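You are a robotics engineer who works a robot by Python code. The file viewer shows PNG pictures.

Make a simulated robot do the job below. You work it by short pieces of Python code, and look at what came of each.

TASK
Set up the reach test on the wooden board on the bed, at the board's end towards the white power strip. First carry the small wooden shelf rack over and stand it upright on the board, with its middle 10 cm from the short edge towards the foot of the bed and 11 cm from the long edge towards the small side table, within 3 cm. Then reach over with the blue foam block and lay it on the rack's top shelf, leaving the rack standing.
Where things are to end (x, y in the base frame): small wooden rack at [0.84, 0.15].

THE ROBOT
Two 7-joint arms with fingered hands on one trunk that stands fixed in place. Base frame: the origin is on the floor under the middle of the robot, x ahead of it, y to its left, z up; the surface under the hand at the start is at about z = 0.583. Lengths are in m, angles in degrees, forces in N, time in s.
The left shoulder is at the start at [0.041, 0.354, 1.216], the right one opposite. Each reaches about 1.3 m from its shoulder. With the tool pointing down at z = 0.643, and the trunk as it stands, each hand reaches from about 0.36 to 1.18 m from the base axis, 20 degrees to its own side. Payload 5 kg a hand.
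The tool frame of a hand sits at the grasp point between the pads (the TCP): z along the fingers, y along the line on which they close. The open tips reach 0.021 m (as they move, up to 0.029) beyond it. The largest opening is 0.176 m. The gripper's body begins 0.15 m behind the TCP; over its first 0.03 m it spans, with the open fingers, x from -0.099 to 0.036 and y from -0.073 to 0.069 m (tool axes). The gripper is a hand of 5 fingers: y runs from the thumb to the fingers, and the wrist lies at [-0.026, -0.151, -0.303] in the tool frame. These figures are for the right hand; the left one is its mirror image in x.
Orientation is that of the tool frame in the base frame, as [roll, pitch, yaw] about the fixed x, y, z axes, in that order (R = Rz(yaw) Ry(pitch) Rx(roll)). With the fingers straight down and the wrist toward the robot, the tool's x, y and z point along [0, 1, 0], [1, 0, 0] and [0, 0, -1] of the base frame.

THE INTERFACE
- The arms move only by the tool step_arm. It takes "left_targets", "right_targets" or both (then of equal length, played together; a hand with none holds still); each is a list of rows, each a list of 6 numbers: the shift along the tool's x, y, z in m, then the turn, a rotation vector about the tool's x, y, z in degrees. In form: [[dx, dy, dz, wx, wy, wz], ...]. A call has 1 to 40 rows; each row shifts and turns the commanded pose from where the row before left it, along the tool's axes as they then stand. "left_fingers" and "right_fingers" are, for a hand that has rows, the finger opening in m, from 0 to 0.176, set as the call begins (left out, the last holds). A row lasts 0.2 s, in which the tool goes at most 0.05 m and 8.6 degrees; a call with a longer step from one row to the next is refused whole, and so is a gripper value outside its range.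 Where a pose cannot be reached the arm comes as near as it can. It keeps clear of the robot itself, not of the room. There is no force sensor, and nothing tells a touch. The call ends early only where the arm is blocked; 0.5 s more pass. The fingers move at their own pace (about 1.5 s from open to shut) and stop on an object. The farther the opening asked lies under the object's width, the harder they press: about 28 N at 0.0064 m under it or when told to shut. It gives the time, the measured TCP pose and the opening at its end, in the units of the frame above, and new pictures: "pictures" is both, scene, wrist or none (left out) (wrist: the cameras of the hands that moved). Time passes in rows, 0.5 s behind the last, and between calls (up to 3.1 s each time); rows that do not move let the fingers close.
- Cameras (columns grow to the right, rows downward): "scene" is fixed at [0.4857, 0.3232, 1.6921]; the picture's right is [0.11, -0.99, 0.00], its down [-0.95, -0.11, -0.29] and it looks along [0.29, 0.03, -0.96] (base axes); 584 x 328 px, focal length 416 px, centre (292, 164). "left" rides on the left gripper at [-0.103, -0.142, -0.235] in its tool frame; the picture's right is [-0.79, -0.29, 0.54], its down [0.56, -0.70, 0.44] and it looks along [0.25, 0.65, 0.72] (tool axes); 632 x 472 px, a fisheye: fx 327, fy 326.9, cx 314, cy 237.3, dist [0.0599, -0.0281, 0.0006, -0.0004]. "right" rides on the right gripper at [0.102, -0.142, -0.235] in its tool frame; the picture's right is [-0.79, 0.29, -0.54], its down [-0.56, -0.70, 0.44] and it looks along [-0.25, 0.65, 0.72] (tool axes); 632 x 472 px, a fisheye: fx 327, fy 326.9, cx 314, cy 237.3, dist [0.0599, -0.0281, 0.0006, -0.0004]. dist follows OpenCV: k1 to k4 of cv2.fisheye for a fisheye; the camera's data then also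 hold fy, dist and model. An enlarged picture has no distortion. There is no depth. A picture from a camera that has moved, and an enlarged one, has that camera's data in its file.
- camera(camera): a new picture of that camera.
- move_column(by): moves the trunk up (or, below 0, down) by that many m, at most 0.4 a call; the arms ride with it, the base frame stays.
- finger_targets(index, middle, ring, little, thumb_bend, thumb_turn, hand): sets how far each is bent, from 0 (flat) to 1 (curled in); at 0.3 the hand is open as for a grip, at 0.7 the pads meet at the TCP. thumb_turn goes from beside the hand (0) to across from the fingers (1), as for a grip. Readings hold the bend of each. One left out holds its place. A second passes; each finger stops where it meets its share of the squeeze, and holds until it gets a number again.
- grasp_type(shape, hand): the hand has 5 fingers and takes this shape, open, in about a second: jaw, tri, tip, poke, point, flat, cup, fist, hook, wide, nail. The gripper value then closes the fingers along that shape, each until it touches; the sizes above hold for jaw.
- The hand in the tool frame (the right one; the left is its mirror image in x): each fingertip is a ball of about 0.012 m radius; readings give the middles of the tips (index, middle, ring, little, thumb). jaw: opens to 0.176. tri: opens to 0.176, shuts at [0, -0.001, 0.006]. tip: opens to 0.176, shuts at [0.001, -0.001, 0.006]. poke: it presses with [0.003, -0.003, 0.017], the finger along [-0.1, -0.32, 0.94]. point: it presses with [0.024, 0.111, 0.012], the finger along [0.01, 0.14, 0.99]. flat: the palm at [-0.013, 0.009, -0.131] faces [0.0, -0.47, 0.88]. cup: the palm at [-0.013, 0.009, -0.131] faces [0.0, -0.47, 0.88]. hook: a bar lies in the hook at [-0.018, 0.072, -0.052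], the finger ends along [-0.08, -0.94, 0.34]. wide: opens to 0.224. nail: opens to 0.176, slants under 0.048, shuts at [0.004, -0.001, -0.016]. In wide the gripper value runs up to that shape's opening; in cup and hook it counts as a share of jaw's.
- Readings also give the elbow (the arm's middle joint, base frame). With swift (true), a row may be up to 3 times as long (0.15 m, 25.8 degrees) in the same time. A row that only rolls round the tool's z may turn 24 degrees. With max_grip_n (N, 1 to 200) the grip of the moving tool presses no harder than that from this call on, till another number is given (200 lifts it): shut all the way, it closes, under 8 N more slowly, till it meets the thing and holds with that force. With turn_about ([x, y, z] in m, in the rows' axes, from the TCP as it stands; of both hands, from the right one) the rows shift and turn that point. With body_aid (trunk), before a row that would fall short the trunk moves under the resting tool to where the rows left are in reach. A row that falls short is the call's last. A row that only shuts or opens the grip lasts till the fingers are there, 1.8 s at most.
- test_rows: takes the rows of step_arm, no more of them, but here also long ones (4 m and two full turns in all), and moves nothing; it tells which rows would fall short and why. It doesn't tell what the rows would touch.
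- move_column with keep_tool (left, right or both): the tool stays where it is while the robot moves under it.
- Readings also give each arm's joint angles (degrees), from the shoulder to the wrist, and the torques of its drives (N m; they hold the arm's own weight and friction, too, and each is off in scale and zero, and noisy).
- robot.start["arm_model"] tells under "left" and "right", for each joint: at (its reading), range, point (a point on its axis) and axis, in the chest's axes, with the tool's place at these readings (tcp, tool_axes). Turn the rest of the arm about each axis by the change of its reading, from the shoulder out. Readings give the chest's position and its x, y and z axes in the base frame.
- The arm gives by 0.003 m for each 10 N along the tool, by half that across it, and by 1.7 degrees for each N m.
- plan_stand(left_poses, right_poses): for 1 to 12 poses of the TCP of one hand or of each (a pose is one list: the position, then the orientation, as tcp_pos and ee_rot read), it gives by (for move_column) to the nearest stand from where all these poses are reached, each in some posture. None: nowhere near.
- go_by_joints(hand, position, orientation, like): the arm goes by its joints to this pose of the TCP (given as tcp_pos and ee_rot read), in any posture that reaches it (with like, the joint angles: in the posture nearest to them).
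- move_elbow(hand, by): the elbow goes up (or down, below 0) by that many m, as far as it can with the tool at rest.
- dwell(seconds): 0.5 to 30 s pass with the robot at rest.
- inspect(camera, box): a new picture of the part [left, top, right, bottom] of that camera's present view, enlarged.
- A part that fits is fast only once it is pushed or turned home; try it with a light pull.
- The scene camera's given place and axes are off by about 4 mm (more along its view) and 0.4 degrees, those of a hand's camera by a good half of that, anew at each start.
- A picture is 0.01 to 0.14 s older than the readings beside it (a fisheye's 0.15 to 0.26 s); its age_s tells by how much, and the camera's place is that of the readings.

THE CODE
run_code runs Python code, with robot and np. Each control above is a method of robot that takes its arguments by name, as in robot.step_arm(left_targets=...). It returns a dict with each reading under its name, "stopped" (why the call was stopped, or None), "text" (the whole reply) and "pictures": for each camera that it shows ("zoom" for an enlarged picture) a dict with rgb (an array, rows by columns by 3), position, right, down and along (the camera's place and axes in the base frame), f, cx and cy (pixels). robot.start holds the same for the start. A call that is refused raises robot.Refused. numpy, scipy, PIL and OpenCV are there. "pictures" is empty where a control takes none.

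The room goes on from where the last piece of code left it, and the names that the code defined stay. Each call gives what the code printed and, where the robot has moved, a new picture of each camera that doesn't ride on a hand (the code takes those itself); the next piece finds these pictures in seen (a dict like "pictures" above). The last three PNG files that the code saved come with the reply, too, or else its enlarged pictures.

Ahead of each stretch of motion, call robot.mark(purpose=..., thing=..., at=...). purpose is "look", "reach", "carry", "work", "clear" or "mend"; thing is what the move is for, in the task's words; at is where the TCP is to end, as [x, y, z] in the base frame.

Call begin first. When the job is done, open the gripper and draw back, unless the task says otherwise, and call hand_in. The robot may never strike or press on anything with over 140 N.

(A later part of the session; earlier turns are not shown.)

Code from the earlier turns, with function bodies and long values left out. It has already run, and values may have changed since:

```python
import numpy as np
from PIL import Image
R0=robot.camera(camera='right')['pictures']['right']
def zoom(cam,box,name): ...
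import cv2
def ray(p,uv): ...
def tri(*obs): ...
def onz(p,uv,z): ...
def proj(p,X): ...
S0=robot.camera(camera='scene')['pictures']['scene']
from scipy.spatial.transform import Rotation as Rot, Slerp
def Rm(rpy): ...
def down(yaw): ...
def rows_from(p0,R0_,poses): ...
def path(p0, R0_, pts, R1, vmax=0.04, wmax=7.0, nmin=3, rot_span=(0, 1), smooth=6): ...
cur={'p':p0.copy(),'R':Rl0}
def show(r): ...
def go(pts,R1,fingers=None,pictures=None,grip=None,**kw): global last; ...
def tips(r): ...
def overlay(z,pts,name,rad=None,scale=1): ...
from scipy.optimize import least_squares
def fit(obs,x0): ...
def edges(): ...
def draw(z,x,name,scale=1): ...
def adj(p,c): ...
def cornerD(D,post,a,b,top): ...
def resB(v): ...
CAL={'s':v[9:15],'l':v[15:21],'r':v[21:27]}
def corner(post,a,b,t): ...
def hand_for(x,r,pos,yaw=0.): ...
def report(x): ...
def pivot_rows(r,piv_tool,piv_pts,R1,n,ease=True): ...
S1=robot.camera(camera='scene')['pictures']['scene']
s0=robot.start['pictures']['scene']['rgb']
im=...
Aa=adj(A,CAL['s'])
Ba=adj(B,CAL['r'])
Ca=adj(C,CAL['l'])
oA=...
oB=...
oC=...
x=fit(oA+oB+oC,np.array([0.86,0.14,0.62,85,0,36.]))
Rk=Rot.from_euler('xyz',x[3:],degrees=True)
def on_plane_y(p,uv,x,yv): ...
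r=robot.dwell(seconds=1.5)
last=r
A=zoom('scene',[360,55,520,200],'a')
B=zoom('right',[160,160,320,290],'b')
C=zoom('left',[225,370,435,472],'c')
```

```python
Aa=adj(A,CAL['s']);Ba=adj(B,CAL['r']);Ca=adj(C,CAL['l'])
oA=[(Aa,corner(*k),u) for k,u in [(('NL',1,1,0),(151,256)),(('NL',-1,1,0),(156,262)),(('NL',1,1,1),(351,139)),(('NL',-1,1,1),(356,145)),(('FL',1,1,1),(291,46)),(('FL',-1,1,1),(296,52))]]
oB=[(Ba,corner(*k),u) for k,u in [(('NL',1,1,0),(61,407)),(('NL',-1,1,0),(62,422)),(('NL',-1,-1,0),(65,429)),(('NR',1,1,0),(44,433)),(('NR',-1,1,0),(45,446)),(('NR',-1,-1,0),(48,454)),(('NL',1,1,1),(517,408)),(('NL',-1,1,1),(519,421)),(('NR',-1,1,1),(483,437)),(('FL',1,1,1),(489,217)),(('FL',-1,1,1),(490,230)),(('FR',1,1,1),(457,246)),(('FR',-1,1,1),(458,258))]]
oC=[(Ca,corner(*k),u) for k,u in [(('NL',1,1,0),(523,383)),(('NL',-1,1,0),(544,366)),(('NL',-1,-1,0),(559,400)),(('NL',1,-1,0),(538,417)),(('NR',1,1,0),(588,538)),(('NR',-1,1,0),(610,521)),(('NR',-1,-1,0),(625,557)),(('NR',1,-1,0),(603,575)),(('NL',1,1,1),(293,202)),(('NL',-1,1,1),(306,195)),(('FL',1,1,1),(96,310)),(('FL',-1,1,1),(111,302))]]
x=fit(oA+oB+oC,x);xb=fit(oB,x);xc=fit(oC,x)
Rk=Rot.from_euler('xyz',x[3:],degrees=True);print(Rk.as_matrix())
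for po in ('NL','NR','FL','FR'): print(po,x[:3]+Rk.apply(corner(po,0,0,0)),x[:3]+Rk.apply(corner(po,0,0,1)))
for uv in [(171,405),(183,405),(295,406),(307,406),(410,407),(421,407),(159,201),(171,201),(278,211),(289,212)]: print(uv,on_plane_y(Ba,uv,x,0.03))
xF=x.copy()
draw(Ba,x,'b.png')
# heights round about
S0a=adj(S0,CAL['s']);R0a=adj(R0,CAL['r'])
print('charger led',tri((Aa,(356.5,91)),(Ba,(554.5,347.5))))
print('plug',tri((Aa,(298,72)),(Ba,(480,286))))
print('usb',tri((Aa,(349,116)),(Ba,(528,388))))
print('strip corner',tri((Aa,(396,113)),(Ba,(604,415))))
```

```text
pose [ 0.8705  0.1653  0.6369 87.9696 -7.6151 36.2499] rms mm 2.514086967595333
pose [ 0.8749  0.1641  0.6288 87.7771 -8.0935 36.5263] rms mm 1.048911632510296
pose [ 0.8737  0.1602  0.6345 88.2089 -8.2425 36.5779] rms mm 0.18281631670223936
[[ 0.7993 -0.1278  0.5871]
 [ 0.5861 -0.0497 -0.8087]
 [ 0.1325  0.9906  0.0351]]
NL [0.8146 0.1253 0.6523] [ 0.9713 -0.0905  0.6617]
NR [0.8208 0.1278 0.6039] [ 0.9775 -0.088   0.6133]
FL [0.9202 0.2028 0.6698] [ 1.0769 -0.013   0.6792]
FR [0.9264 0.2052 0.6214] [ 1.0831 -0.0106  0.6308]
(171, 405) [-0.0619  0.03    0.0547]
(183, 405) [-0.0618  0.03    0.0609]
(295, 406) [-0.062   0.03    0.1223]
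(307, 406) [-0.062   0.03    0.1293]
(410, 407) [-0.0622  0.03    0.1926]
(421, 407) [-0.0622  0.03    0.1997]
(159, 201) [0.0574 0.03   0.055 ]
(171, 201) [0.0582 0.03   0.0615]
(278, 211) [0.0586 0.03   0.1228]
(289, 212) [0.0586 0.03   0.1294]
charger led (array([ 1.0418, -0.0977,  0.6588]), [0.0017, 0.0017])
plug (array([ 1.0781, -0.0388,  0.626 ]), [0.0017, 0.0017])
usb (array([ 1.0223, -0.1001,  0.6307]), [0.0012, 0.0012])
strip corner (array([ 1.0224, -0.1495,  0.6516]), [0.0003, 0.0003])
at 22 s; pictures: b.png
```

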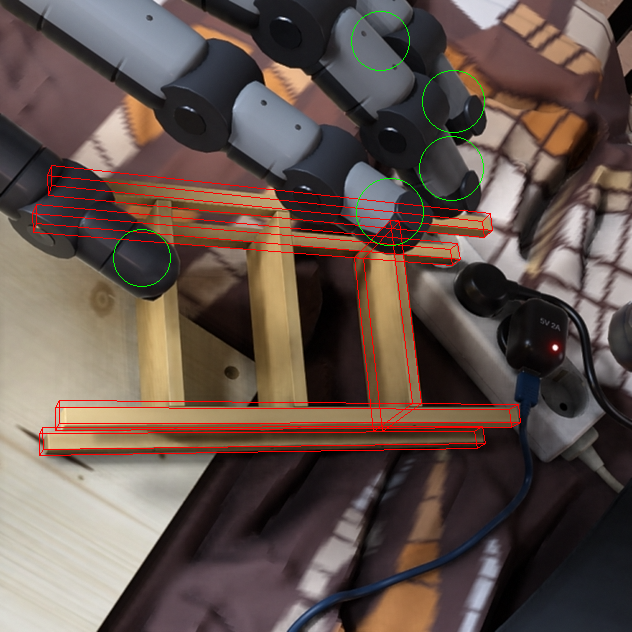

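```python
xF=np.r_[(xb[:3]+xc[:3])/2,(xb[3:]+xc[3:])/2];RF=Rot.from_euler('xyz',xF[3:],degrees=True);print(xF)
# tool in rack frame: y=+x_r, z=-y_r, x=-z_r
G=Rot.from_matrix(np.array([[0,0,-1],[1,0,0],[0,-1,0]],float).T)
gp=np.array([0.0,0.016,0.165])
Rg=RF*G;pg=xF[:3]+RF.apply(gp);ppre=pg+RF.apply([0,0.085,0])
print(pg,ppre,Rg.as_euler('xyz',degrees=True))
yawF=15
Ru=Rot.from_euler('z',yawF,degrees=True);Rp=Ru*G;pp=np.array([0.841,0.148,0.59])+Ru.apply(gp)
print(pp,Rp.as_euler('xyz',degrees=True))
print(robot.plan_stand(left_poses=[[*map(float,p),*map(float,R.as_euler('xyz',degrees=True))] for p,R in [(ppre,Rg),(pg,Rg),(pp,Rp),(pp+[0,0,0.05],Rp)]])['text'])
cur['p']=np.array(last['left_tcp_pos']);cur['R']=Rm(last['left_ee_rot'])
rowsL=path(cur['p'],cur['R'],[[0.92,0.05,0.85],ppre],Rg,wmax=8.2,rot_span=(0,1))
n=len(rowsL);print(n)
pr0=np.array(last['right_tcp_pos']);Rr0=Rm(last['right_ee_rot'])
rowsR=path(pr0,Rr0,[pr0+[-0.06,-0.25,0.03]],Rr0,vmax=0.04);rowsR+= [[0.]*6]*(n-len(rowsR))
ext=rows_from(ppre,Rg,[(pg,Rg),(pg+[0,0,0.06],Rg),(pp+[0,0,0.04],Rp),(pp,Rp),(pp+Ru.apply([0,0.1,0]),Rp)])
t=robot.test_rows(left_targets=rowsL+ext,right_targets=rowsR+[[0.]*6]*len(ext));print(t['text'])
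```

```text
[ 0.8743  0.1621  0.6316 87.993  -8.168  36.5521]
[0.9697 0.0283 0.6532] [0.9582 0.0235 0.7372] [171.827    1.9867 126.2668]
[0.8369 0.1635 0.755 ] [75. 90.  0.]
by: -0.3
21
every row is in reach
left fingertips at the last pose, as now bent (base frame): [[0.933, 0.302, 0.769], [0.943, 0.298, 0.736], [0.934, 0.306, 0.704], [0.894, 0.315, 0.677], [0.8, 0.253, 0.752]]
right fingertips at the last pose, as now bent (base frame): [[0.701, -0.27, 1.036], [0.701, -0.3, 1.035], [0.702, -0.329, 1.042], [0.699, -0.356, 1.074], [0.5, -0.281, 1.038]]
at 22 s; pictures: scene
```

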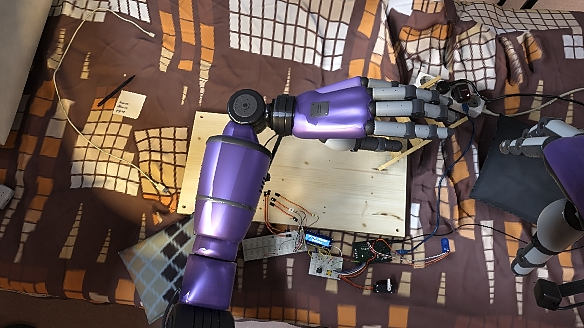

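```python
import warnings;warnings.filterwarnings('ignore')
for nm,(p,R) in dict(pre=(ppre,Rg),g=(pg,Rg),place=(pp,Rp),above=(pp+[0,0,0.05],Rp)).items():
    print(nm,robot.plan_stand(left_poses=[[*map(float,p),*map(float,R.as_euler('xyz',degrees=True))]])['text'])
M=robot.start['arm_model']['left']
def fk(q,r=None):
    r=r or last
    Cp=np.array(r['chest position']);Ca_=np.array(r['chest axes']).T
    T=np.eye(4);pts=[]
    for i in range(7):
        a=np.array(M['axis'][i]);a=a/np.linalg.norm(a);p=np.array(M['point'][i])
        pts.append(Cp+Ca_@(T@np.r_[p,1])[:3])
        Rr=Rot.from_rotvec(a*np.radians(q[i]-M['at'][i])).as_matrix();Ti=np.eye(4);Ti[:3,:3]=Rr;Ti[:3,3]=p-Rr@p;T=T@Ti
    return Cp+Ca_@(T@np.r_[M['tcp'],1])[:3],Rot.from_matrix(Ca_@T[:3,:3]@np.array(M['tool_axes']).T),np.array(pts)
lo,hi=np.array(M['range']).T
def ik(p,R,q0):
    q0=np.clip(q0,lo+.01,hi-.01)
    def f(q):
        a,b,_=fk(q);return np.r_[(a-p)*1000,(b.inv()*R).as_rotvec(degrees=True)*5,(q-q0)*0.01]
    s=least_squares(f,q0,bounds=(lo,hi));return s.x,np.linalg.norm(s.fun[:6])
q=np.array(last['left_joint angles']);print(fk(q)[0],last['left_tcp_pos'])
pc,Rc=cur['p'],cur['R']
for nm,(p,R) in dict(pre=(ppre,Rg),g=(pg,Rg),up=(pg+[0,0,0.07],Rg),above=(pp+[0,0,0.05],Rp),place=(pp,Rp)).items():
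    sl=Slerp([0,1],Rot.concatenate([Rc,R]))
    for u in np.linspace(0,1,7)[1:]: q,e=ik(pc+(p-pc)*u,sl(u),q)
    P=fk(q)[2];print(nm,q.round(0),round(e,2),'elbow',P[3],'wrist',P[5]);pc,Rc=p,R
```

```text
pre by: -0.3
g by: -0.3
place by: 0.0
above by: 0.0
[0.8084 0.1218 0.8253] [0.8199, 0.122, 0.8149]
pre [ 49. -23. -18.  59. -42. -84.  61.] 0.0 elbow [0.3833 0.1488 0.9117] wrist [ 0.782  -0.0613  1.0143]
g [ 49. -22. -18.  50. -43. -76.  67.] 0.0 elbow [0.3845 0.1577 0.9073] wrist [ 0.7935 -0.0565  0.9302]
up [ 50. -23. -17.  56. -42. -82.  62.] 0.0 elbow [0.3899 0.1527 0.9166] wrist [ 0.7935 -0.0565  1.0002]
above [ 15.  -6.  14.  92.  74. -53.  13.] 0.0 elbow [0.1655 0.3107 0.7318] wrist [0.613  0.4168 0.7787]
place [ 15.  -6.  15.  86.  78. -52.   5.] 0.0 elbow [0.1636 0.3084 0.7315] wrist [0.613  0.4168 0.7287]
at 22 s; pictures: scene
```

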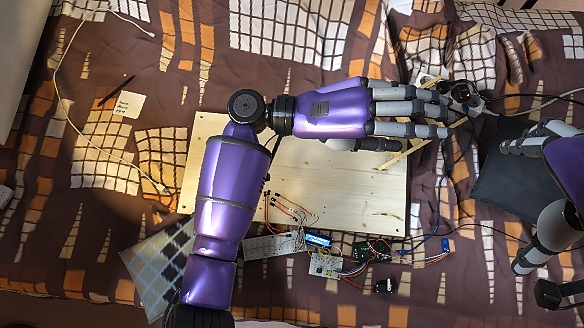

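```python
robot.mark(purpose='mend',thing='small wooden shelf rack',at=[float(a) for a in pg])
r=robot.step_arm(left_targets=rowsL,right_targets=rowsR,left_fingers=0.176,max_grip_n=20);last=r;show(r);print(r['right_ee_rot'],r['chest axes'])
L1=robot.camera(camera='left')['pictures']['left'];Image.fromarray(L1['rgb']).save('l.png')
R1=robot.camera(camera='right')['pictures']['right'];Image.fromarray(R1['rgb']).save('r.png')
print('tips in rack frame',RF.inv().apply(tips(last)-xF[:3]))
```

```text
stopped None
clock 27.5
left_tcp_pos [0.9596, 0.0236, 0.7361]
left_ee_rot [171.9, 1.8, 126.2]
left_grip_width 0.1699
left_bend [0.31, 0.3, 0.3, 0.3, 0.31, 0.97]
left_fingertips [[-0.0114, 0.0974, 0.0065], [0.0194, 0.1004, 0.0073], [0.0481, 0.1017, 0.0005], [0.075, 0.098, -0.0324], [0.0007, -0.1017, 0.0044]]
left_joint angles [59.9, -6.0, -52.4, 62.6, -6.8, -94.7, 79.9]
left_joint torques [72.06, -14.71, 14.11, 25.2, -6.16, 1.26, -0.32]
left_elbow [0.4546, 0.2759, 0.9516]
right_tcp_pos [0.6017, -0.2847, 1.0421]
chest position [0.0387, 0.0001, 1.2162]
[-180.0, 0.1, 89.9] [[0.9951, 0.0, -0.0988], [0.0, 1.0, 0.0], [0.0988, 0.0, 0.9951]]
tips in rack frame [[ 0.0984  0.093   0.1772]
 [ 0.1014  0.0923  0.1464]
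 [ 0.1028  0.0992  0.1177]
 [ 0.0992  0.1322  0.0909]
 [-0.1007  0.0954  0.1648]]
at 28 s; pictures: scene, l.png, r.png
```

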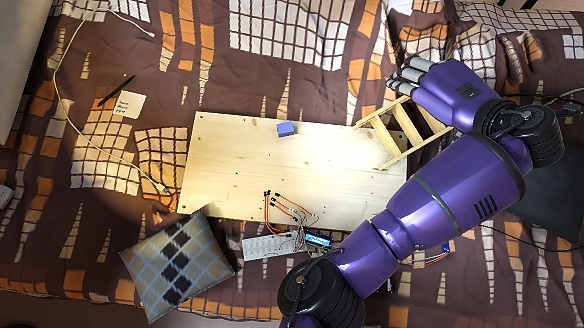

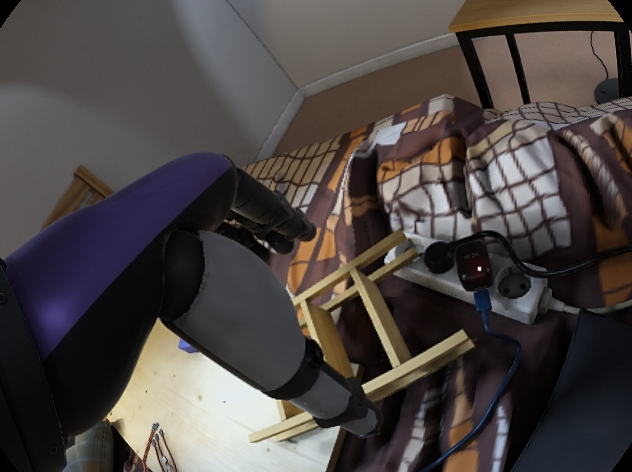

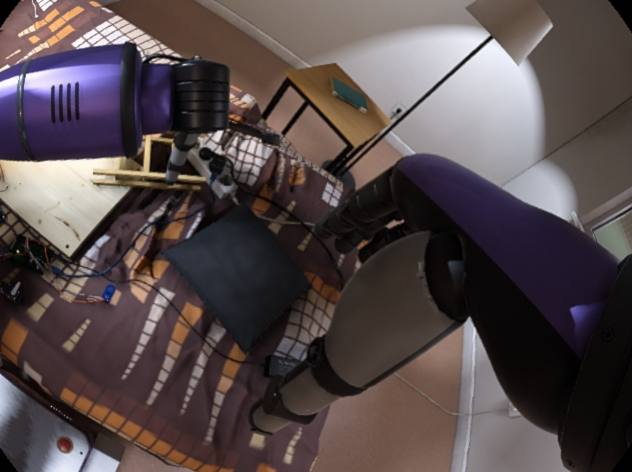

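```python
C=zoom('left',[235,195,505,465],'c0');A=zoom('scene',[340,50,480,185],'a0')
Ca=adj(C,CAL['l']);Aa=adj(A,CAL['s'])
draw(Ca,xF,'c.png');draw(Aa,xF,'a.png',2);Image.fromarray(C['rgb']).save('c0.png')
```

```text
c0 {'position': array([ 0.8742, -0.1568,  0.9508]), 'right': array([ 0.3103, -0.776 , -0.5491]), 'down': array([-0.8292,  0.0617, -0.5557]), 'along': array([ 0.4651,  0.6277, -0.6243]), 'f': 587.2, 'cx': 170.9, 'cy': 84.6, 'age_s': 0.174} (632, 632, 3)
a0 {'position': array([0.4857, 0.3232, 1.6921]), 'right': array([ 0.1113, -0.9938,  0.    ]), 'down': array([-0.9502, -0.1065, -0.2931]), 'along': array([ 0.2912,  0.0326, -0.9561]), 'f': 1009.6, 'cx': 5.3, 'cy': 277.0, 'age_s': 0.032} (328, 584, 3)
at 30 s; pictures: c.png, a.png, c0.png
```

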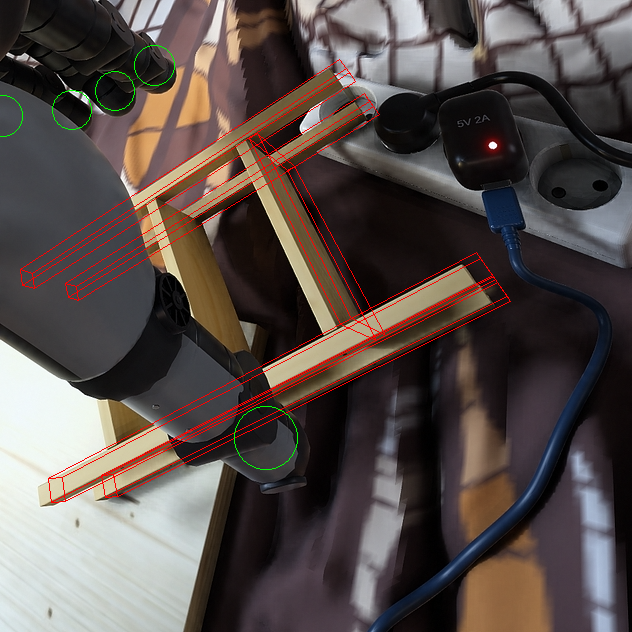

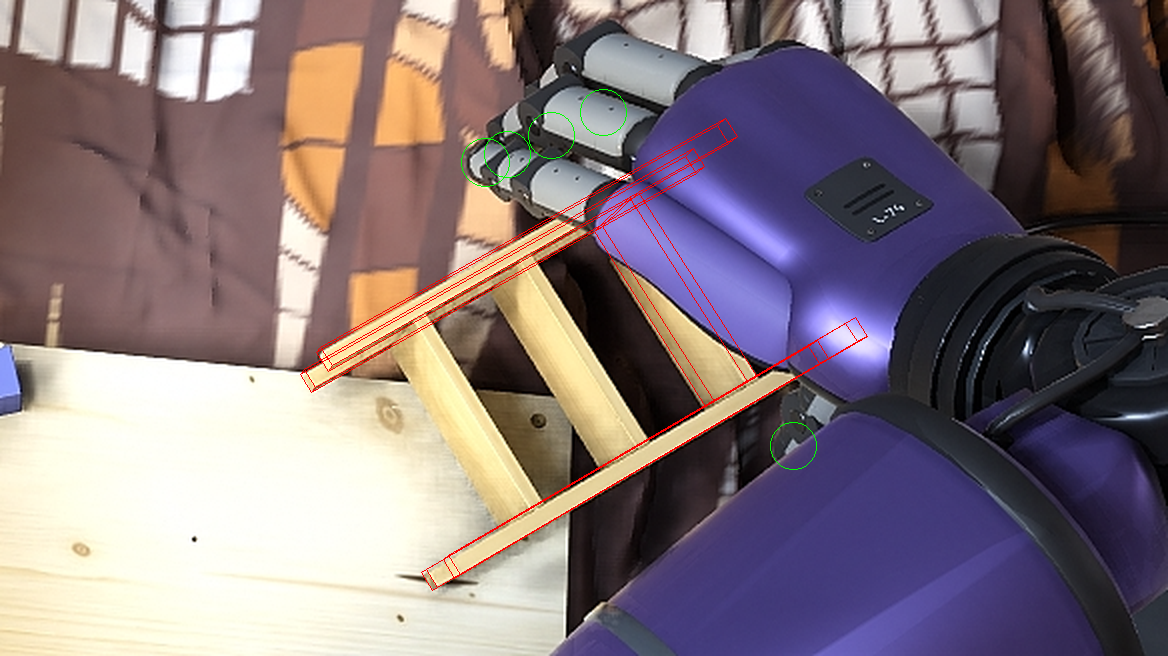

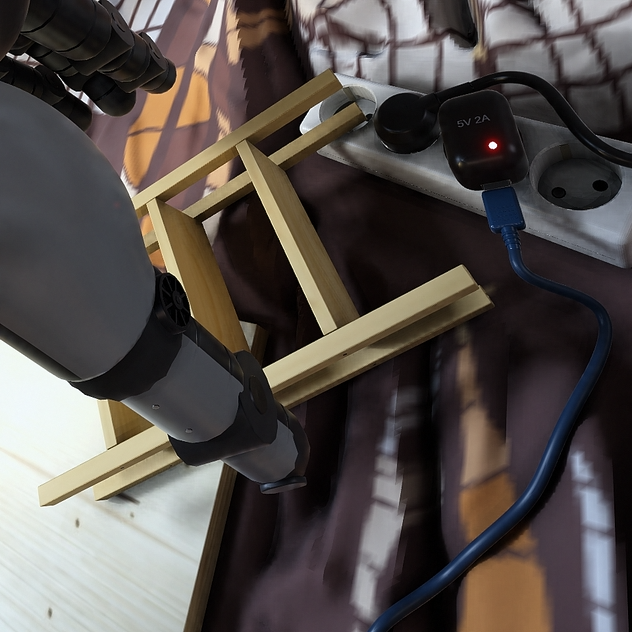

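```python
oC=[(Ca,corner(*k),u) for k,u in [(('NL',1,1,1),(463,265)),(('NL',-1,1,1),(472,277)),(('NL',-1,-1,1),(479,287)),(('NR',-1,1,1),(488,298)),(('NR',-1,-1,1),(494,306)),(('FL',1,1,1),(328,69)),(('FL',-1,1,1),(335,78)),(('FL',-1,-1,1),(342,88)),(('FR',1,1,1),(355,101)),(('FR',-1,1,1),(361,110)),(('FR',-1,-1,1),(366,118)),(('NL',1,1,0),(38,486)),(('NL',-1,1,0),(39,499)),(('NL',-1,-1,0),(43,506)),(('NR',-1,1,0),(94,493)),(('NR',-1,-1,0),(97,500))]]
xc=fit(oC,xF);print(RF.inv().apply(xc[:3]-xF[:3]))
Ra=adj(R1,CAL['r'])
B=zoom('right',[80,110,240,215],'b0');draw(adj(B,CAL['r']),xc,'b.png');draw(Aa,xc,'a.png',2);draw(Ca,xc,'c.png')
```

```text
pose [ 0.8698  0.1693  0.6355 88.9509 -8.3832 36.5242] rms mm 1.8756271172292842
[ 0.0013  0.004  -0.0083]
b0 {'position': array([ 0.4604, -0.1817,  1.2788]), 'right': array([ 0.2873, -0.7909,  0.5404]), 'down': array([-0.703 , -0.5573, -0.4419]), 'along': array([ 0.6507, -0.2529, -0.716 ]), 'f': 953.2, 'cx': 850.7, 'cy': 580.3, 'age_s': 0.219} (632, 632, 3)
at 32 s; pictures: b.png, a.png, c.png
```

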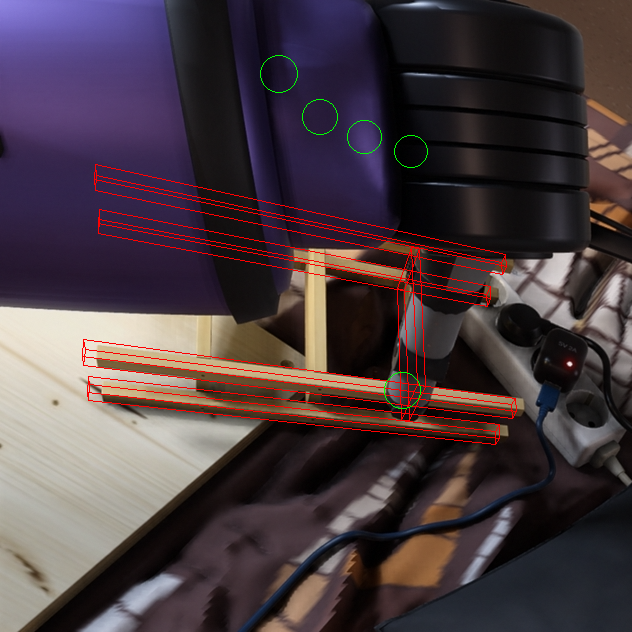

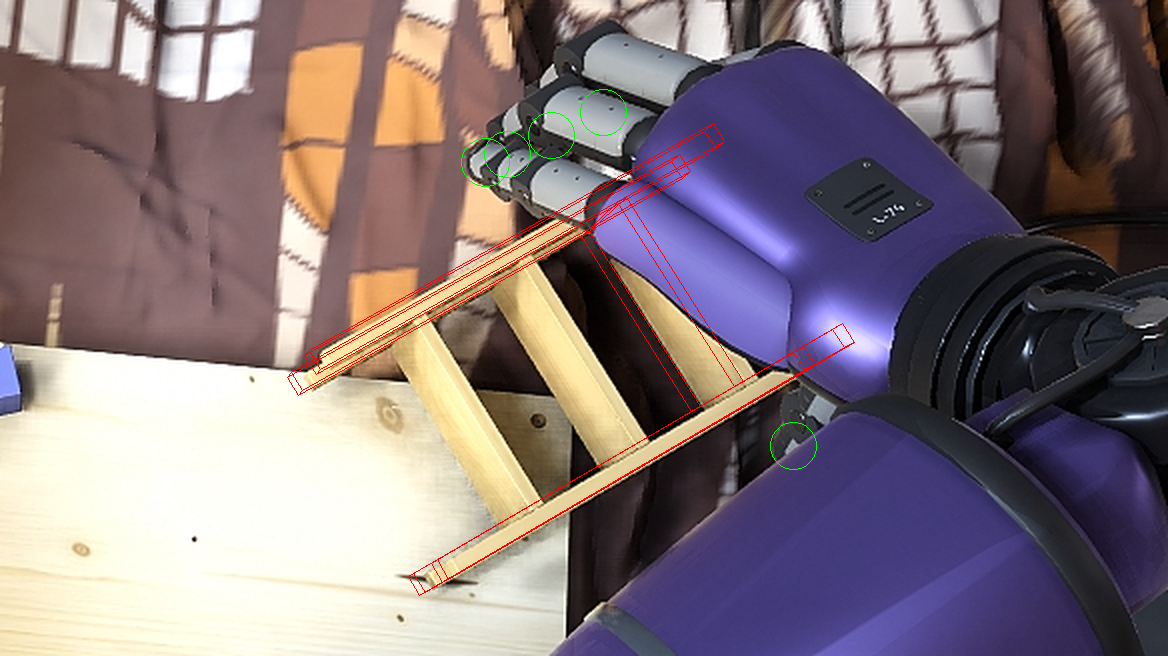

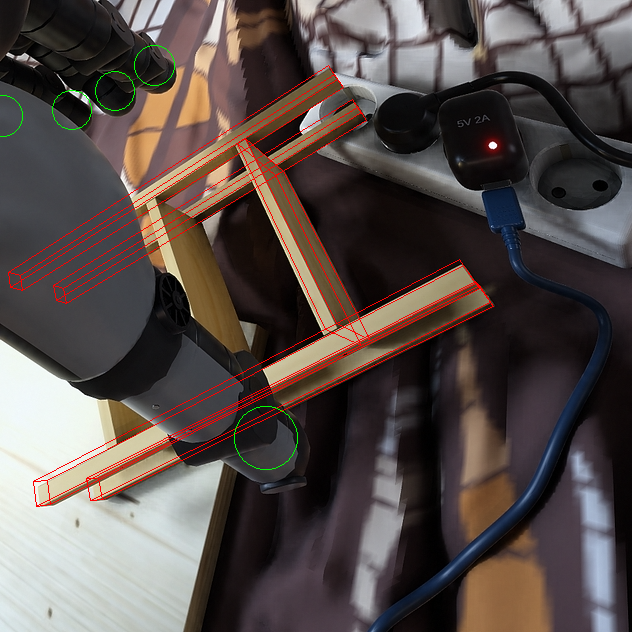

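```python
C=zoom('left',[235,195,505,465],'c0');Ca=adj(C,CAL['l']);draw(Ca,xF,'c.png')
C3=zoom('left',[340,210,490,390],'c3')
A=zoom('scene',[345,85,445,180],'a0')
```

```text
c0 {'position': array([ 0.8742, -0.1568,  0.9507]), 'right': array([ 0.3103, -0.776 , -0.5491]), 'down': array([-0.8292,  0.0617, -0.5557]), 'along': array([ 0.4651,  0.6277, -0.6243]), 'f': 587.2, 'cx': 170.9, 'cy': 84.6, 'age_s': 0.182} (632, 632, 3)
c3 {'position': array([ 0.8742, -0.1568,  0.9507]), 'right': array([ 0.3103, -0.776 , -0.5491]), 'down': array([-0.8292,  0.0617, -0.5557]), 'along': array([ 0.4651,  0.6277, -0.6243]), 'f': 987.8, 'cx': -35.9, 'cy': 89.9, 'age_s': 0.161} (632, 632, 3)
a0 {'position': array([0.4857, 0.3232, 1.6921]), 'right': array([ 0.1113, -0.9938,  0.    ]), 'down': array([-0.9502, -0.1065, -0.2931]), 'along': array([ 0.2912,  0.0326, -0.9561]), 'f': 1434.7, 'cx': -63.6, 'cy': 272.8, 'age_s': 0.033} (328, 584, 3)
at 36 s; pictures: c.png, c3.png, a0.png
```

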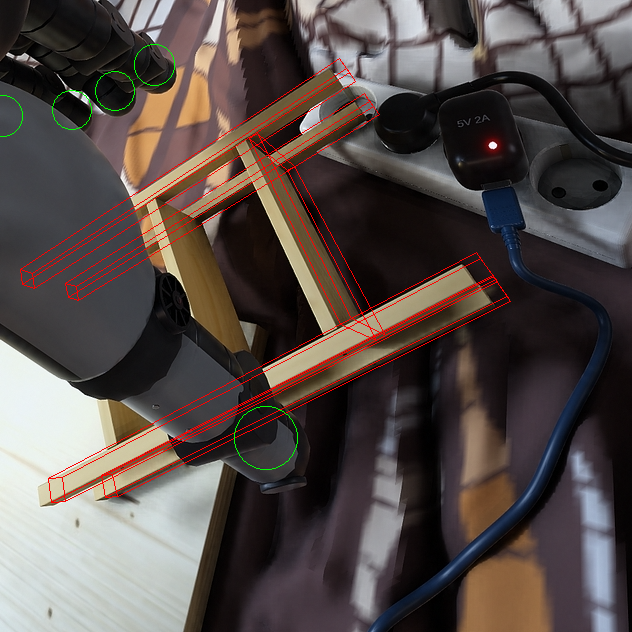

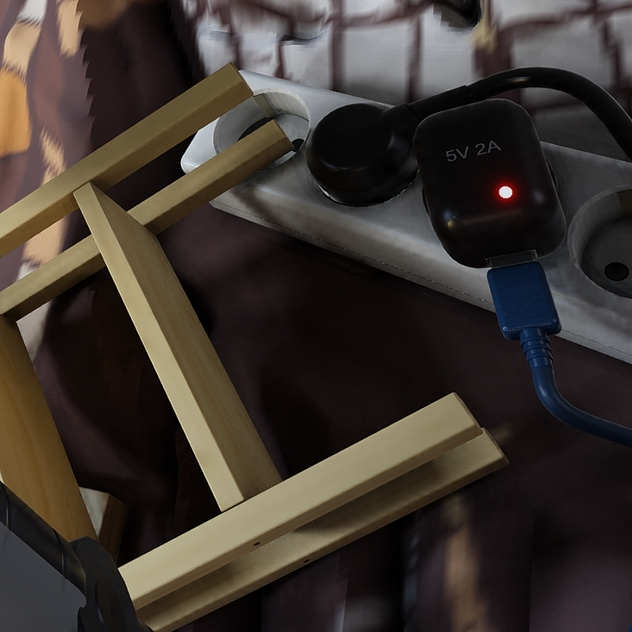

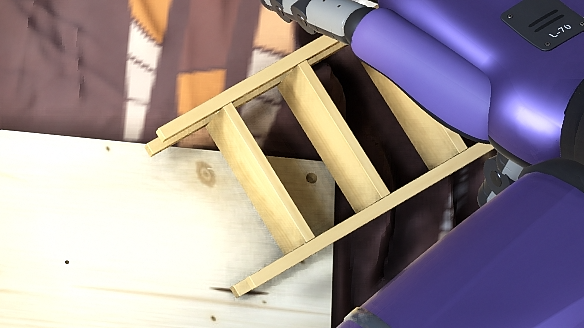

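```python
xG=xF.copy();xG[:3]+=RF.apply([0.001,0.003,-0.006])
pg=xG[:3]+RF.apply(gp)
cur['p']=np.array(last['left_tcp_pos']);cur['R']=Rm(last['left_ee_rot'])
r=go([pg],Rg,vmax=0.025)
print('tips in rack frame',RF.inv().apply(tips(last)-xG[:3]))
C=zoom('left',[220,150,520,450],'c');A=zoom('scene',[345,60,465,180],'a');B=zoom('right',[80,110,240,215],'b')
```

```text
5 rows
stopped None
clock 39.0
left_tcp_pos [0.9662, 0.0354, 0.6571]
left_ee_rot [171.3, 2.2, 126.8]
left_grip_width 0.1699
left_bend [0.31, 0.3, 0.3, 0.3, 0.31, 0.97]
left_fingertips [[-0.0114, 0.0974, 0.0065], [0.0194, 0.1004, 0.0073], [0.0481, 0.1017, 0.0005], [0.075, 0.098, -0.0324], [0.0007, -0.1017, 0.0044]]
left_joint angles [63.8, -2.4, -68.8, 56.6, 5.9, -87.7, 92.2]
left_joint torques [72.75, -11.39, 18.27, 18.66, -6.34, -0.02, -0.35]
left_elbow [0.4731, 0.2962, 0.9716]
right_tcp_pos [0.6019, -0.2848, 1.042]
chest position [0.0389, 0.0001, 1.216]
tips in rack frame [[ 0.0985  0.0114  0.1738]
 [ 0.1013  0.0106  0.143 ]
 [ 0.1022  0.0173  0.1142]
 [ 0.0979  0.0501  0.0873]
 [-0.1007  0.0116  0.1636]]
c {'position': array([ 0.8805, -0.147 ,  0.872 ]), 'right': array([ 0.3219, -0.7727, -0.5472]), 'down': array([-0.8242,  0.0558, -0.5636]), 'along': array([ 0.4661,  0.6324, -0.6187]), 'f': 536.7, 'cx': 180.9, 'cy': 165.9, 'age_s': 0.161} (632, 632, 3)
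a {'position': array([0.4857, 0.3232, 1.6921]), 'right': array([ 0.1113, -0.9938,  0.    ]), 'down': array([-0.9502, -0.1065, -0.2931]), 'along': array([ 0.2912,  0.0326, -0.9561]), 'f': 1135.8, 'cx': -16.9, 'cy': 284.3, 'age_s': 0.036} (328, 584, 3)
b {'position': array([ 0.4604, -0.1817,  1.2788]), 'right': array([ 0.2873, -0.7909,  0.5404]), 'down': array([-0.703 , -0.5573, -0.4419]), 'along': array([ 0.6507, -0.2529, -0.716 ]), 'f': 953.2, 'cx': 850.7, 'cy': 580.3, 'age_s': 0.192} (632, 632, 3)
at 40 s; pictures: scene, c.png, a.png, b.png
```

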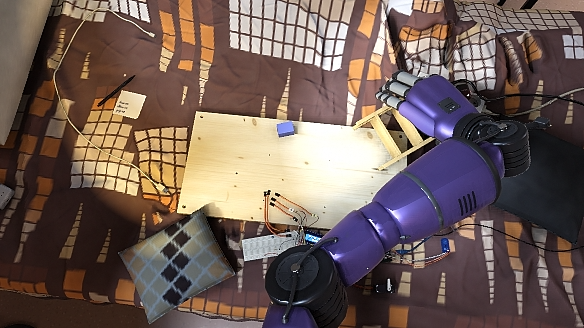

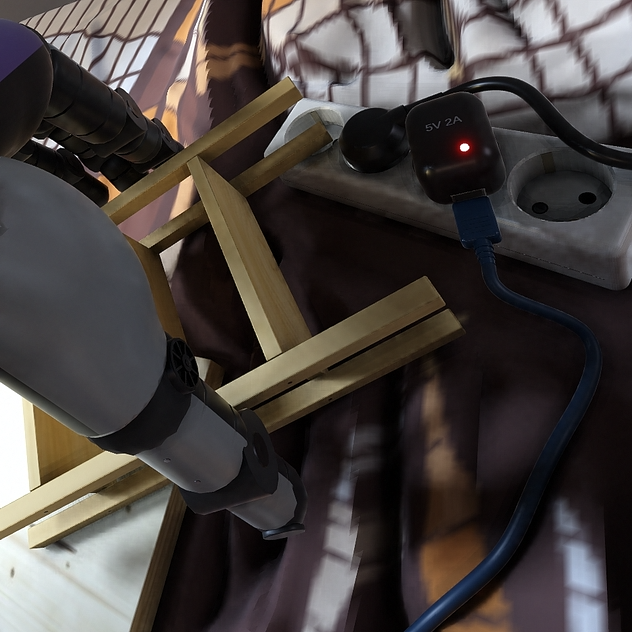

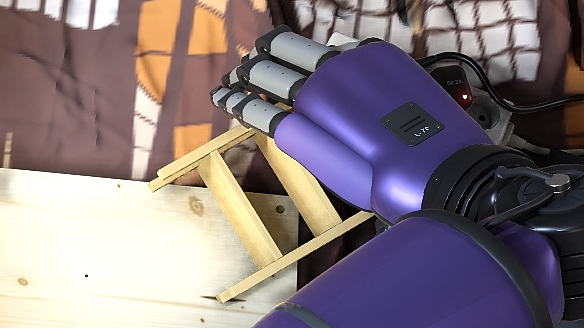

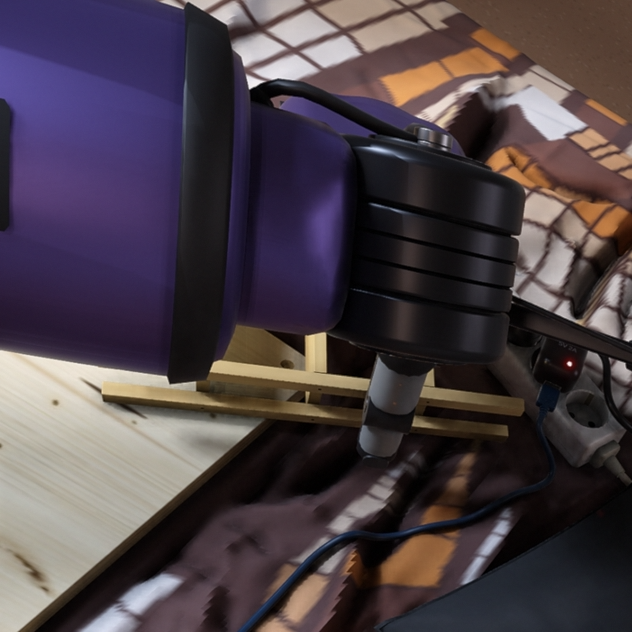

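```python
r=robot.step_arm(left_targets=[[0]*6]*3,left_fingers=0.115,max_grip_n=20);last=r;show(r)
print('tips in rack frame',RF.inv().apply(tips(last)-xG[:3]))
C=zoom('left',[220,150,520,450],'c');A=zoom('scene',[345,60,465,180],'a');B=zoom('right',[80,110,240,215],'b')
```

```text
stopped None
clock 43.6
left_tcp_pos [0.9659, 0.0352, 0.6569]
left_ee_rot [171.7, 1.9, 126.7]
left_grip_width 0.1274
left_bend [0.4, 0.42, 0.4, 0.42, 0.42, 0.99]
left_fingertips [[-0.011, 0.0794, 0.0076], [0.0182, 0.0746, 0.0073], [0.0482, 0.0787, 0.0009], [0.0744, 0.0791, -0.0244], [-0.0011, -0.0767, 0.005]]
left_joint angles [63.9, -2.4, -68.6, 56.4, 6.2, -87.7, 91.8]
left_joint torques [73.16, -10.65, 17.74, 20.16, -6.59, 0.01, -0.23]
left_elbow [0.4762, 0.2987, 0.9725]
right_tcp_pos [0.602, -0.2848, 1.0419]
chest position [0.0389, 0.0001, 1.2161]
tips in rack frame [[ 0.0801  0.0094  0.1737]
 [ 0.0751  0.0098  0.1446]
 [ 0.079   0.0162  0.1145]
 [ 0.0791  0.0416  0.0884]
 [-0.0761  0.0116  0.165 ]]
c {'position': array([ 0.8817, -0.1471,  0.8707]), 'right': array([ 0.3181, -0.7736, -0.5482]), 'down': array([-0.8268,  0.0566, -0.5597]), 'along': array([ 0.464 ,  0.6312, -0.6216]), 'f': 536.7, 'cx': 180.9, 'cy': 165.9, 'age_s': 0.183} (632, 632, 3)
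a {'position': array([0.4857, 0.3232, 1.6921]), 'right': array([ 0.1113, -0.9938,  0.    ]), 'down': array([-0.9502, -0.1065, -0.2931]), 'along': array([ 0.2912,  0.0326, -0.9561]), 'f': 1135.8, 'cx': -16.9, 'cy': 284.3, 'age_s': 0.044} (328, 584, 3)
b {'position': array([ 0.4605, -0.1817,  1.2788]), 'right': array([ 0.2873, -0.7909,  0.5404]), 'down': array([-0.703 , -0.5573, -0.4419]), 'along': array([ 0.6507, -0.2529, -0.716 ]), 'f': 953.2, 'cx': 850.7, 'cy': 580.3, 'age_s': 0.192} (632, 632, 3)
at 44 s; pictures: scene, c.png, a.png, b.png
```

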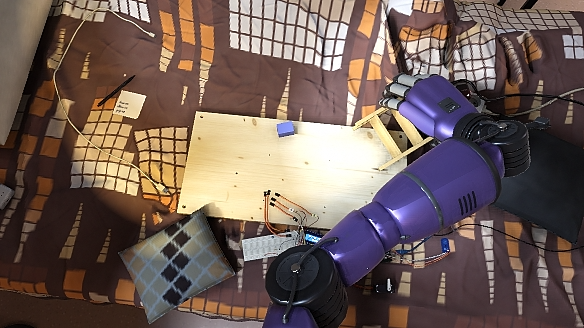

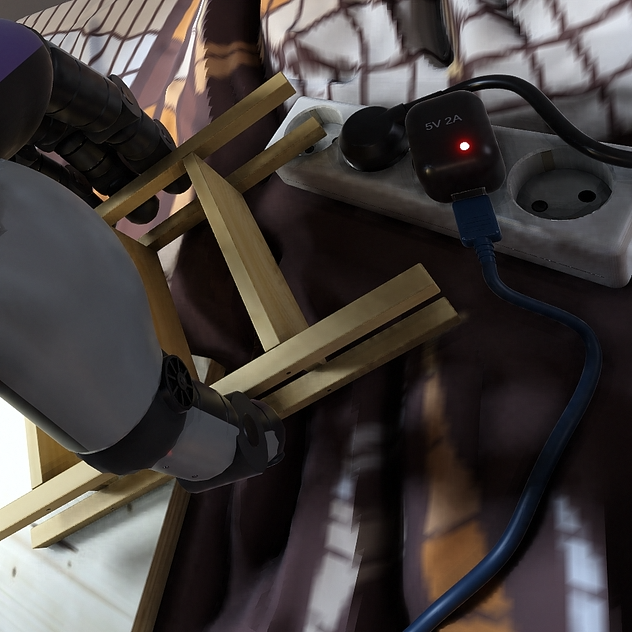

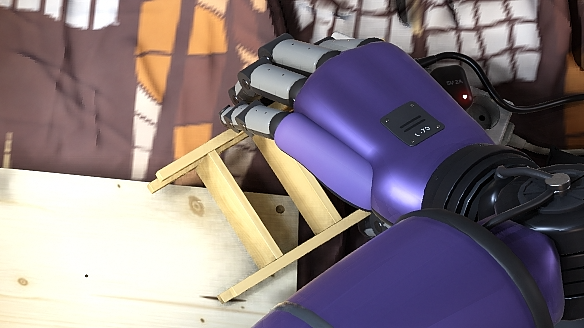

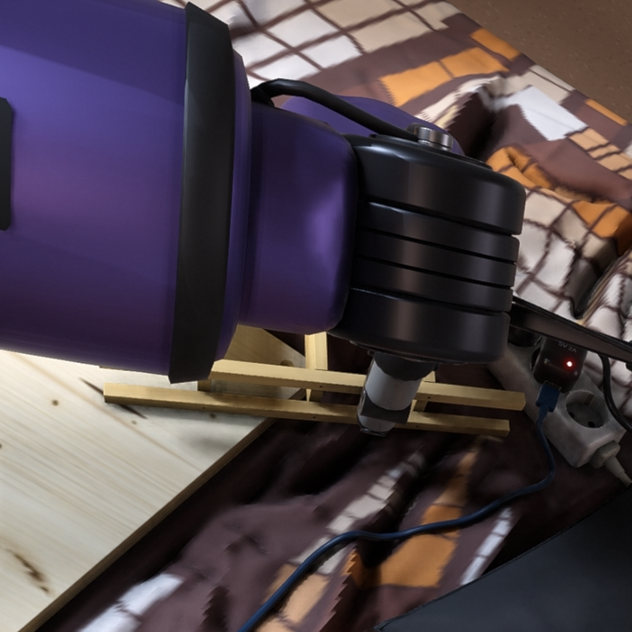

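```python
Cg=C;rg=last
cur['p']=np.array(last['left_tcp_pos']);cur['R']=Rm(last['left_ee_rot'])
r=go([cur['p']+[-0.008,0.008,0.055]],cur['R'],vmax=0.018)
C=zoom('left',[220,150,520,450],'c');A=zoom('scene',[345,60,465,180],'a');B=zoom('right',[70,100,230,205],'b')
```

```text
5 rows
stopped None
clock 45.1
left_tcp_pos [0.9564, 0.0426, 0.7096]
left_ee_rot [171.6, 2.3, 126.7]
left_grip_width 0.1276
left_bend [0.4, 0.42, 0.4, 0.42, 0.42, 0.99]
left_fingertips [[-0.011, 0.0794, 0.0076], [0.0182, 0.0746, 0.0073], [0.0479, 0.0806, 0.0016], [0.0744, 0.0791, -0.0244], [0.0004, -0.075, 0.0054]]
left_joint angles [68.9, 1.5, -73.6, 63.8, 13.9, -92.5, 94.2]
left_joint torques [74.71, -9.05, 21.65, 16.02, -6.53, -0.26, -0.33]
left_elbow [0.4948, 0.3311, 1.0019]
right_tcp_pos [0.6019, -0.2848, 1.0418]
chest position [0.0388, 0.0001, 1.2162]
c {'position': array([ 0.8733, -0.1392,  0.9262]), 'right': array([ 0.3206, -0.7742, -0.5457]), 'down': array([-0.8253,  0.0544, -0.5621]), 'along': array([ 0.4648,  0.6305, -0.6216]), 'f': 536.7, 'cx': 180.9, 'cy': 165.9, 'age_s': 0.17} (632, 632, 3)
a {'position': array([0.4857, 0.3232, 1.6921]), 'right': array([ 0.1113, -0.9938,  0.    ]), 'down': array([-0.9502, -0.1065, -0.2931]), 'along': array([ 0.2912,  0.0326, -0.9561]), 'f': 1135.8, 'cx': -16.9, 'cy': 284.3, 'age_s': 0.031} (328, 584, 3)
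b {'position': array([ 0.4605, -0.1817,  1.2788]), 'right': array([ 0.2877, -0.7909,  0.5402]), 'down': array([-0.7032, -0.5573, -0.4416]), 'along': array([ 0.6503, -0.2528, -0.7164]), 'f': 908.0, 'cx': 869.9, 'cy': 606.5, 'age_s': 0.212} (632, 632, 3)
at 45 s; pictures: scene, c.png, a.png, b.png
```

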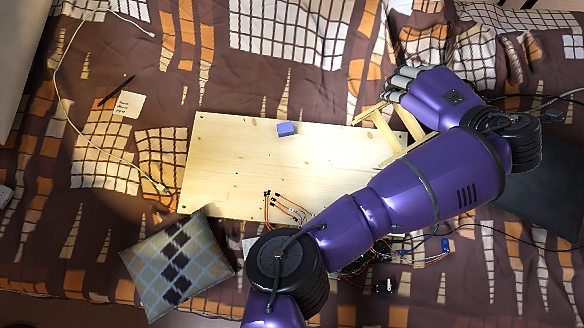

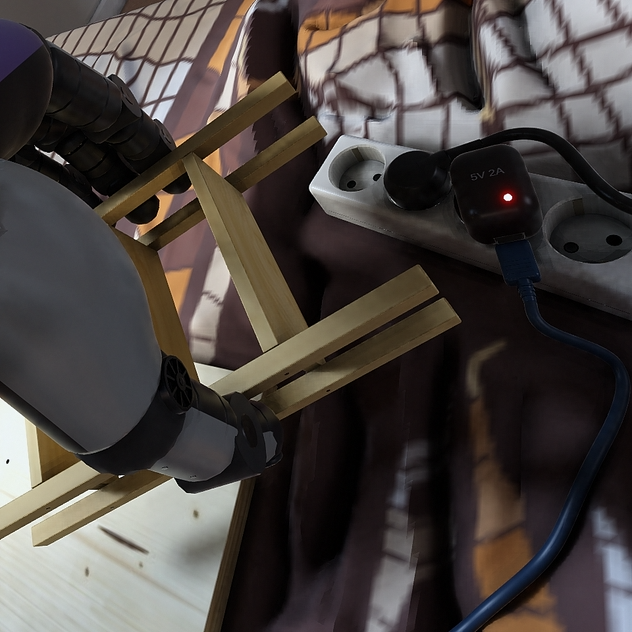

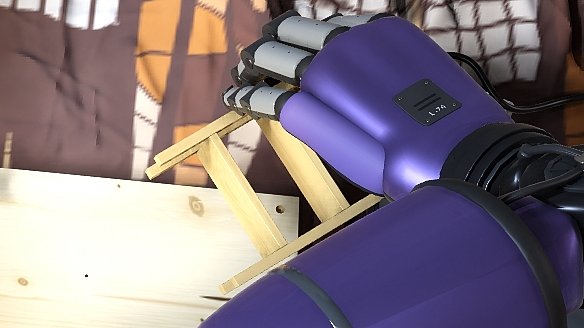

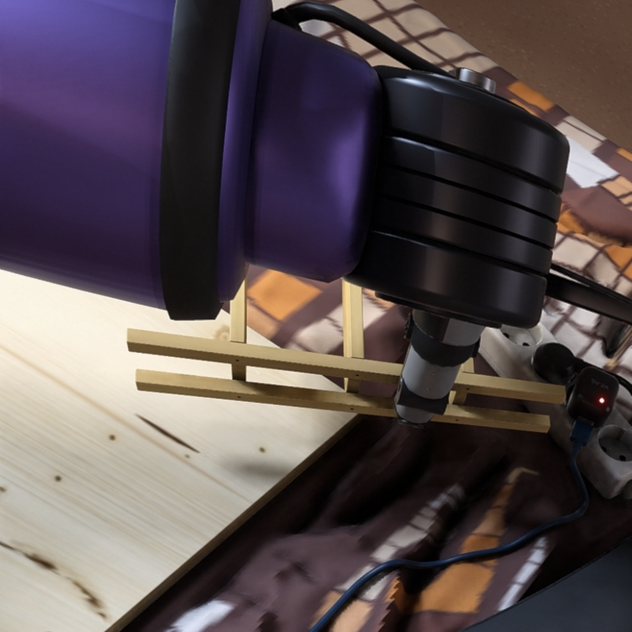

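```python
Aa=adj(A,CAL['s']);Ba=adj(B,CAL['r']);Ca=adj(C,CAL['l'])
oC=[(Ca,corner(*k),u) for k,u in [(('NL',1,1,1),(418,264)),(('NL',-1,1,1),(436,287)),(('NL',-1,-1,1),(440,293)),(('NR',1,1,1),(443,297)),(('NR',-1,1,1),(457,316)),(('NR',-1,-1,1),(461,321)),(('FL',1,1,1),(280,71)),(('FL',-1,1,1),(287,80)),(('FL',-1,-1,1),(296,92)),(('FR',1,1,1),(314,115)),(('FR',-1,1,1),(320,124)),(('FR',-1,-1,1),(327,135)),(('NR',1,1,0),(32,527)),(('NR',-1,1,0),(33,541)),(('NR',-1,-1,0),(36,547))]]
oB=[(Ba,corner(*k),u) for k,u in [(('NL',1,1,0),(126,330)),(('NL',-1,1,0),(127,340)),(('NL',-1,-1,0),(130,352)),(('NR',1,1,0),(135,369)),(('NR',-1,1,0),(136,379)),(('NR',-1,-1,0),(138,391)),(('NL',1,1,1),(564,384)),(('NL',-1,-1,1),(564,403)),(('NR',1,1,1),(549,413)),(('NR',-1,-1,1),(549,432))]]
oA=[(Aa,corner(*k),u) for k,u in [(('FL',1,1,0),(153,156)),(('FL',-1,1,0),(157,164)),(('FR',1,1,0),(145,171)),(('FR',-1,1,0),(149,179)),(('NL',1,1,0),(232,278)),(('NL',-1,1,0),(238,286)),(('NR',1,1,0),(219,286)),(('NR',-1,1,0),(224,294))]]
x0=xG+[-.008,.008,.055,0,0,0]
xc=fit(oC,x0);xab=fit(oA+oB,x0);xall=fit(oA+oB+oC,x0)
for xx in (xc,xab,xall):
    Rk=Rot.from_euler('xyz',xx[3:],degrees=True)
    print('tcp in rack',Rk.inv().apply(np.array(last['left_tcp_pos'])-xx[:3]),'rot err',((Rk*G).inv()*Rm(last['left_ee_rot'])).as_rotvec(degrees=True))
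xH=(xc+xab)/2
yawF=12
pt,Rt=hand_for(xH,last,[0.841,0.148,0.59+0.025],yawF)
cur['p']=np.array(last['left_tcp_pos']);cur['R']=Rm(last['left_ee_rot'])
pts=[[0.915,0.085,0.815],pt]
rows=path(cur['p'],cur['R'],pts,Rt,vmax=0.025,wmax=6.0,smooth=10)
# lowest point of the rack along the way
Rk=Rot.from_euler('xyz',xH[3:],degrees=True)
cs=np.array([corner(po,a,b,t) for po in('NL','NR','FL','FR') for a in(-1,1) for b in(-1,1) for t in(0,1)])
ct=cur['R'].inv().apply(xH[:3]+Rk.apply(cs)-cur['p'])
p,R=cur['p'].copy(),cur['R'];lows=[]
for row in rows:
    p=p+R.apply(row[:3]);R=R*Rot.from_rotvec(row[3:],degrees=True);lows.append(round((p+R.apply(ct))[:,2].min(),3))
print(len(rows),pt,lows)
print(robot.test_rows(left_targets=rows)['text'])
```

```text
pose [ 0.8626  0.1765  0.6891 87.6071 -8.6301 37.4212] rms mm 1.3880102599912596
pose [ 0.8643  0.1725  0.6865 87.2895 -7.5829 38.2793] rms mm 0.8256641663638605
pose [ 0.8621  0.1738  0.6895 87.609  -8.4083 37.9349] rms mm 2.235461682837228
tcp in rack [-0.0037  0.0144  0.1641] rot err [0.2523 0.0115 0.3674]
tcp in rack [-0.0051  0.0165  0.16  ] rot err [-0.7555  0.2133  1.2622]
tcp in rack [-0.0033  0.014   0.1622] rot err [ 0.0516 -0.0648  0.8843]
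21 [0.8335 0.1622 0.7771] [np.float64(0.648), np.float64(0.648), np.float64(0.647), np.float64(0.647), np.float64(0.647), np.float64(0.647), np.float64(0.648), np.float64(0.65), np.float64(0.65), np.float64(0.649), np.float64(0.645), np.float64(0.641), np.float64(0.634), np.float64(0.628), np.float64(0.622), np.float64(0.618), np.float64(0.615), np.float64(0.615), np.float64(0.615), np.float64(0.615), np.float64(0.615)]
every row is in reach
left fingertips at the last pose, as now bent (base frame): [[0.914, 0.172, 0.791], [0.91, 0.171, 0.761], [0.914, 0.179, 0.732], [0.908, 0.203, 0.706], [0.762, 0.142, 0.778]]
at 45 s; pictures: scene
```

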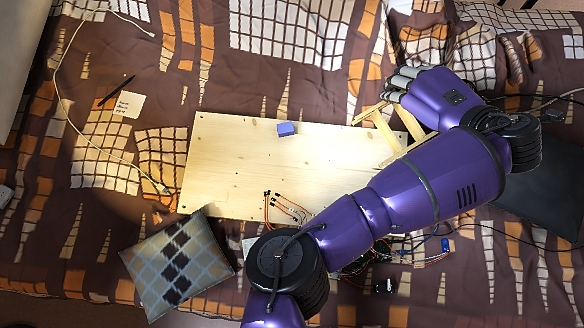

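```python
robot.mark(purpose='carry',thing='small wooden shelf rack',at=[float(pt[0]),float(pt[1]),float(pt[2]-0.025)])
r=go(pts,Rt,vmax=0.025,wmax=6.0,smooth=10)
C=zoom('left',[220,150,520,450],'c');A=zoom('scene',[330,105,450,195],'a')
R1=robot.camera(camera='right')['pictures']['right']
B=zoom('right',[10,70,140,210],'b')
```

```text
21 rows
stopped None
clock 49.7
left_tcp_pos [0.8358, 0.1636, 0.7792]
left_ee_rot [118.4, 89.1, 40.5]
left_grip_width 0.1271
left_bend [0.4, 0.42, 0.4, 0.41, 0.42, 0.99]
left_fingertips [[-0.011, 0.0794, 0.0076], [0.0182, 0.0746, 0.0073], [0.0486, 0.0803, 0.0002], [0.0739, 0.0786, -0.0235], [0.0004, -0.075, 0.0054]]
left_joint angles [31.6, 42.3, -51.8, 89.6, 25.9, 13.0, 110.0]
left_joint torques [52.88, 16.58, 29.87, 25.85, -0.24, 7.89, -1.01]
left_elbow [0.2342, 0.6701, 0.8772]
right_tcp_pos [0.602, -0.2847, 1.0419]
chest position [0.0386, 0.0002, 1.2167]
c {'position': array([0.6454, 0.3619, 0.8804]), 'right': array([-0.1746, -0.5963,  0.7836]), 'down': array([-0.5884, -0.5749, -0.5686]), 'along': array([ 0.7895, -0.5603, -0.2506]), 'f': 536.7, 'cx': 180.9, 'cy': 165.9, 'age_s': 0.182} (632, 632, 3)
a {'position': array([0.4857, 0.3232, 1.6921]), 'right': array([ 0.1113, -0.9938,  0.    ]), 'down': array([-0.9502, -0.1065, -0.2931]), 'along': array([ 0.2912,  0.0326, -0.9561]), 'f': 1514.4, 'cx': -65.2, 'cy': 215.0, 'age_s': 0.043} (328, 584, 3)
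b {'position': array([ 0.4605, -0.1815,  1.2788]), 'right': array([ 0.2874, -0.7908,  0.5405]), 'down': array([-0.703 , -0.5574, -0.4418]), 'along': array([ 0.6506, -0.253 , -0.716 ]), 'f': 724.3, 'cx': 1051.8, 'cy': 638.5, 'age_s': 0.191} (632, 632, 3)
at 50 s; pictures: scene, c.png, a.png, b.png
```

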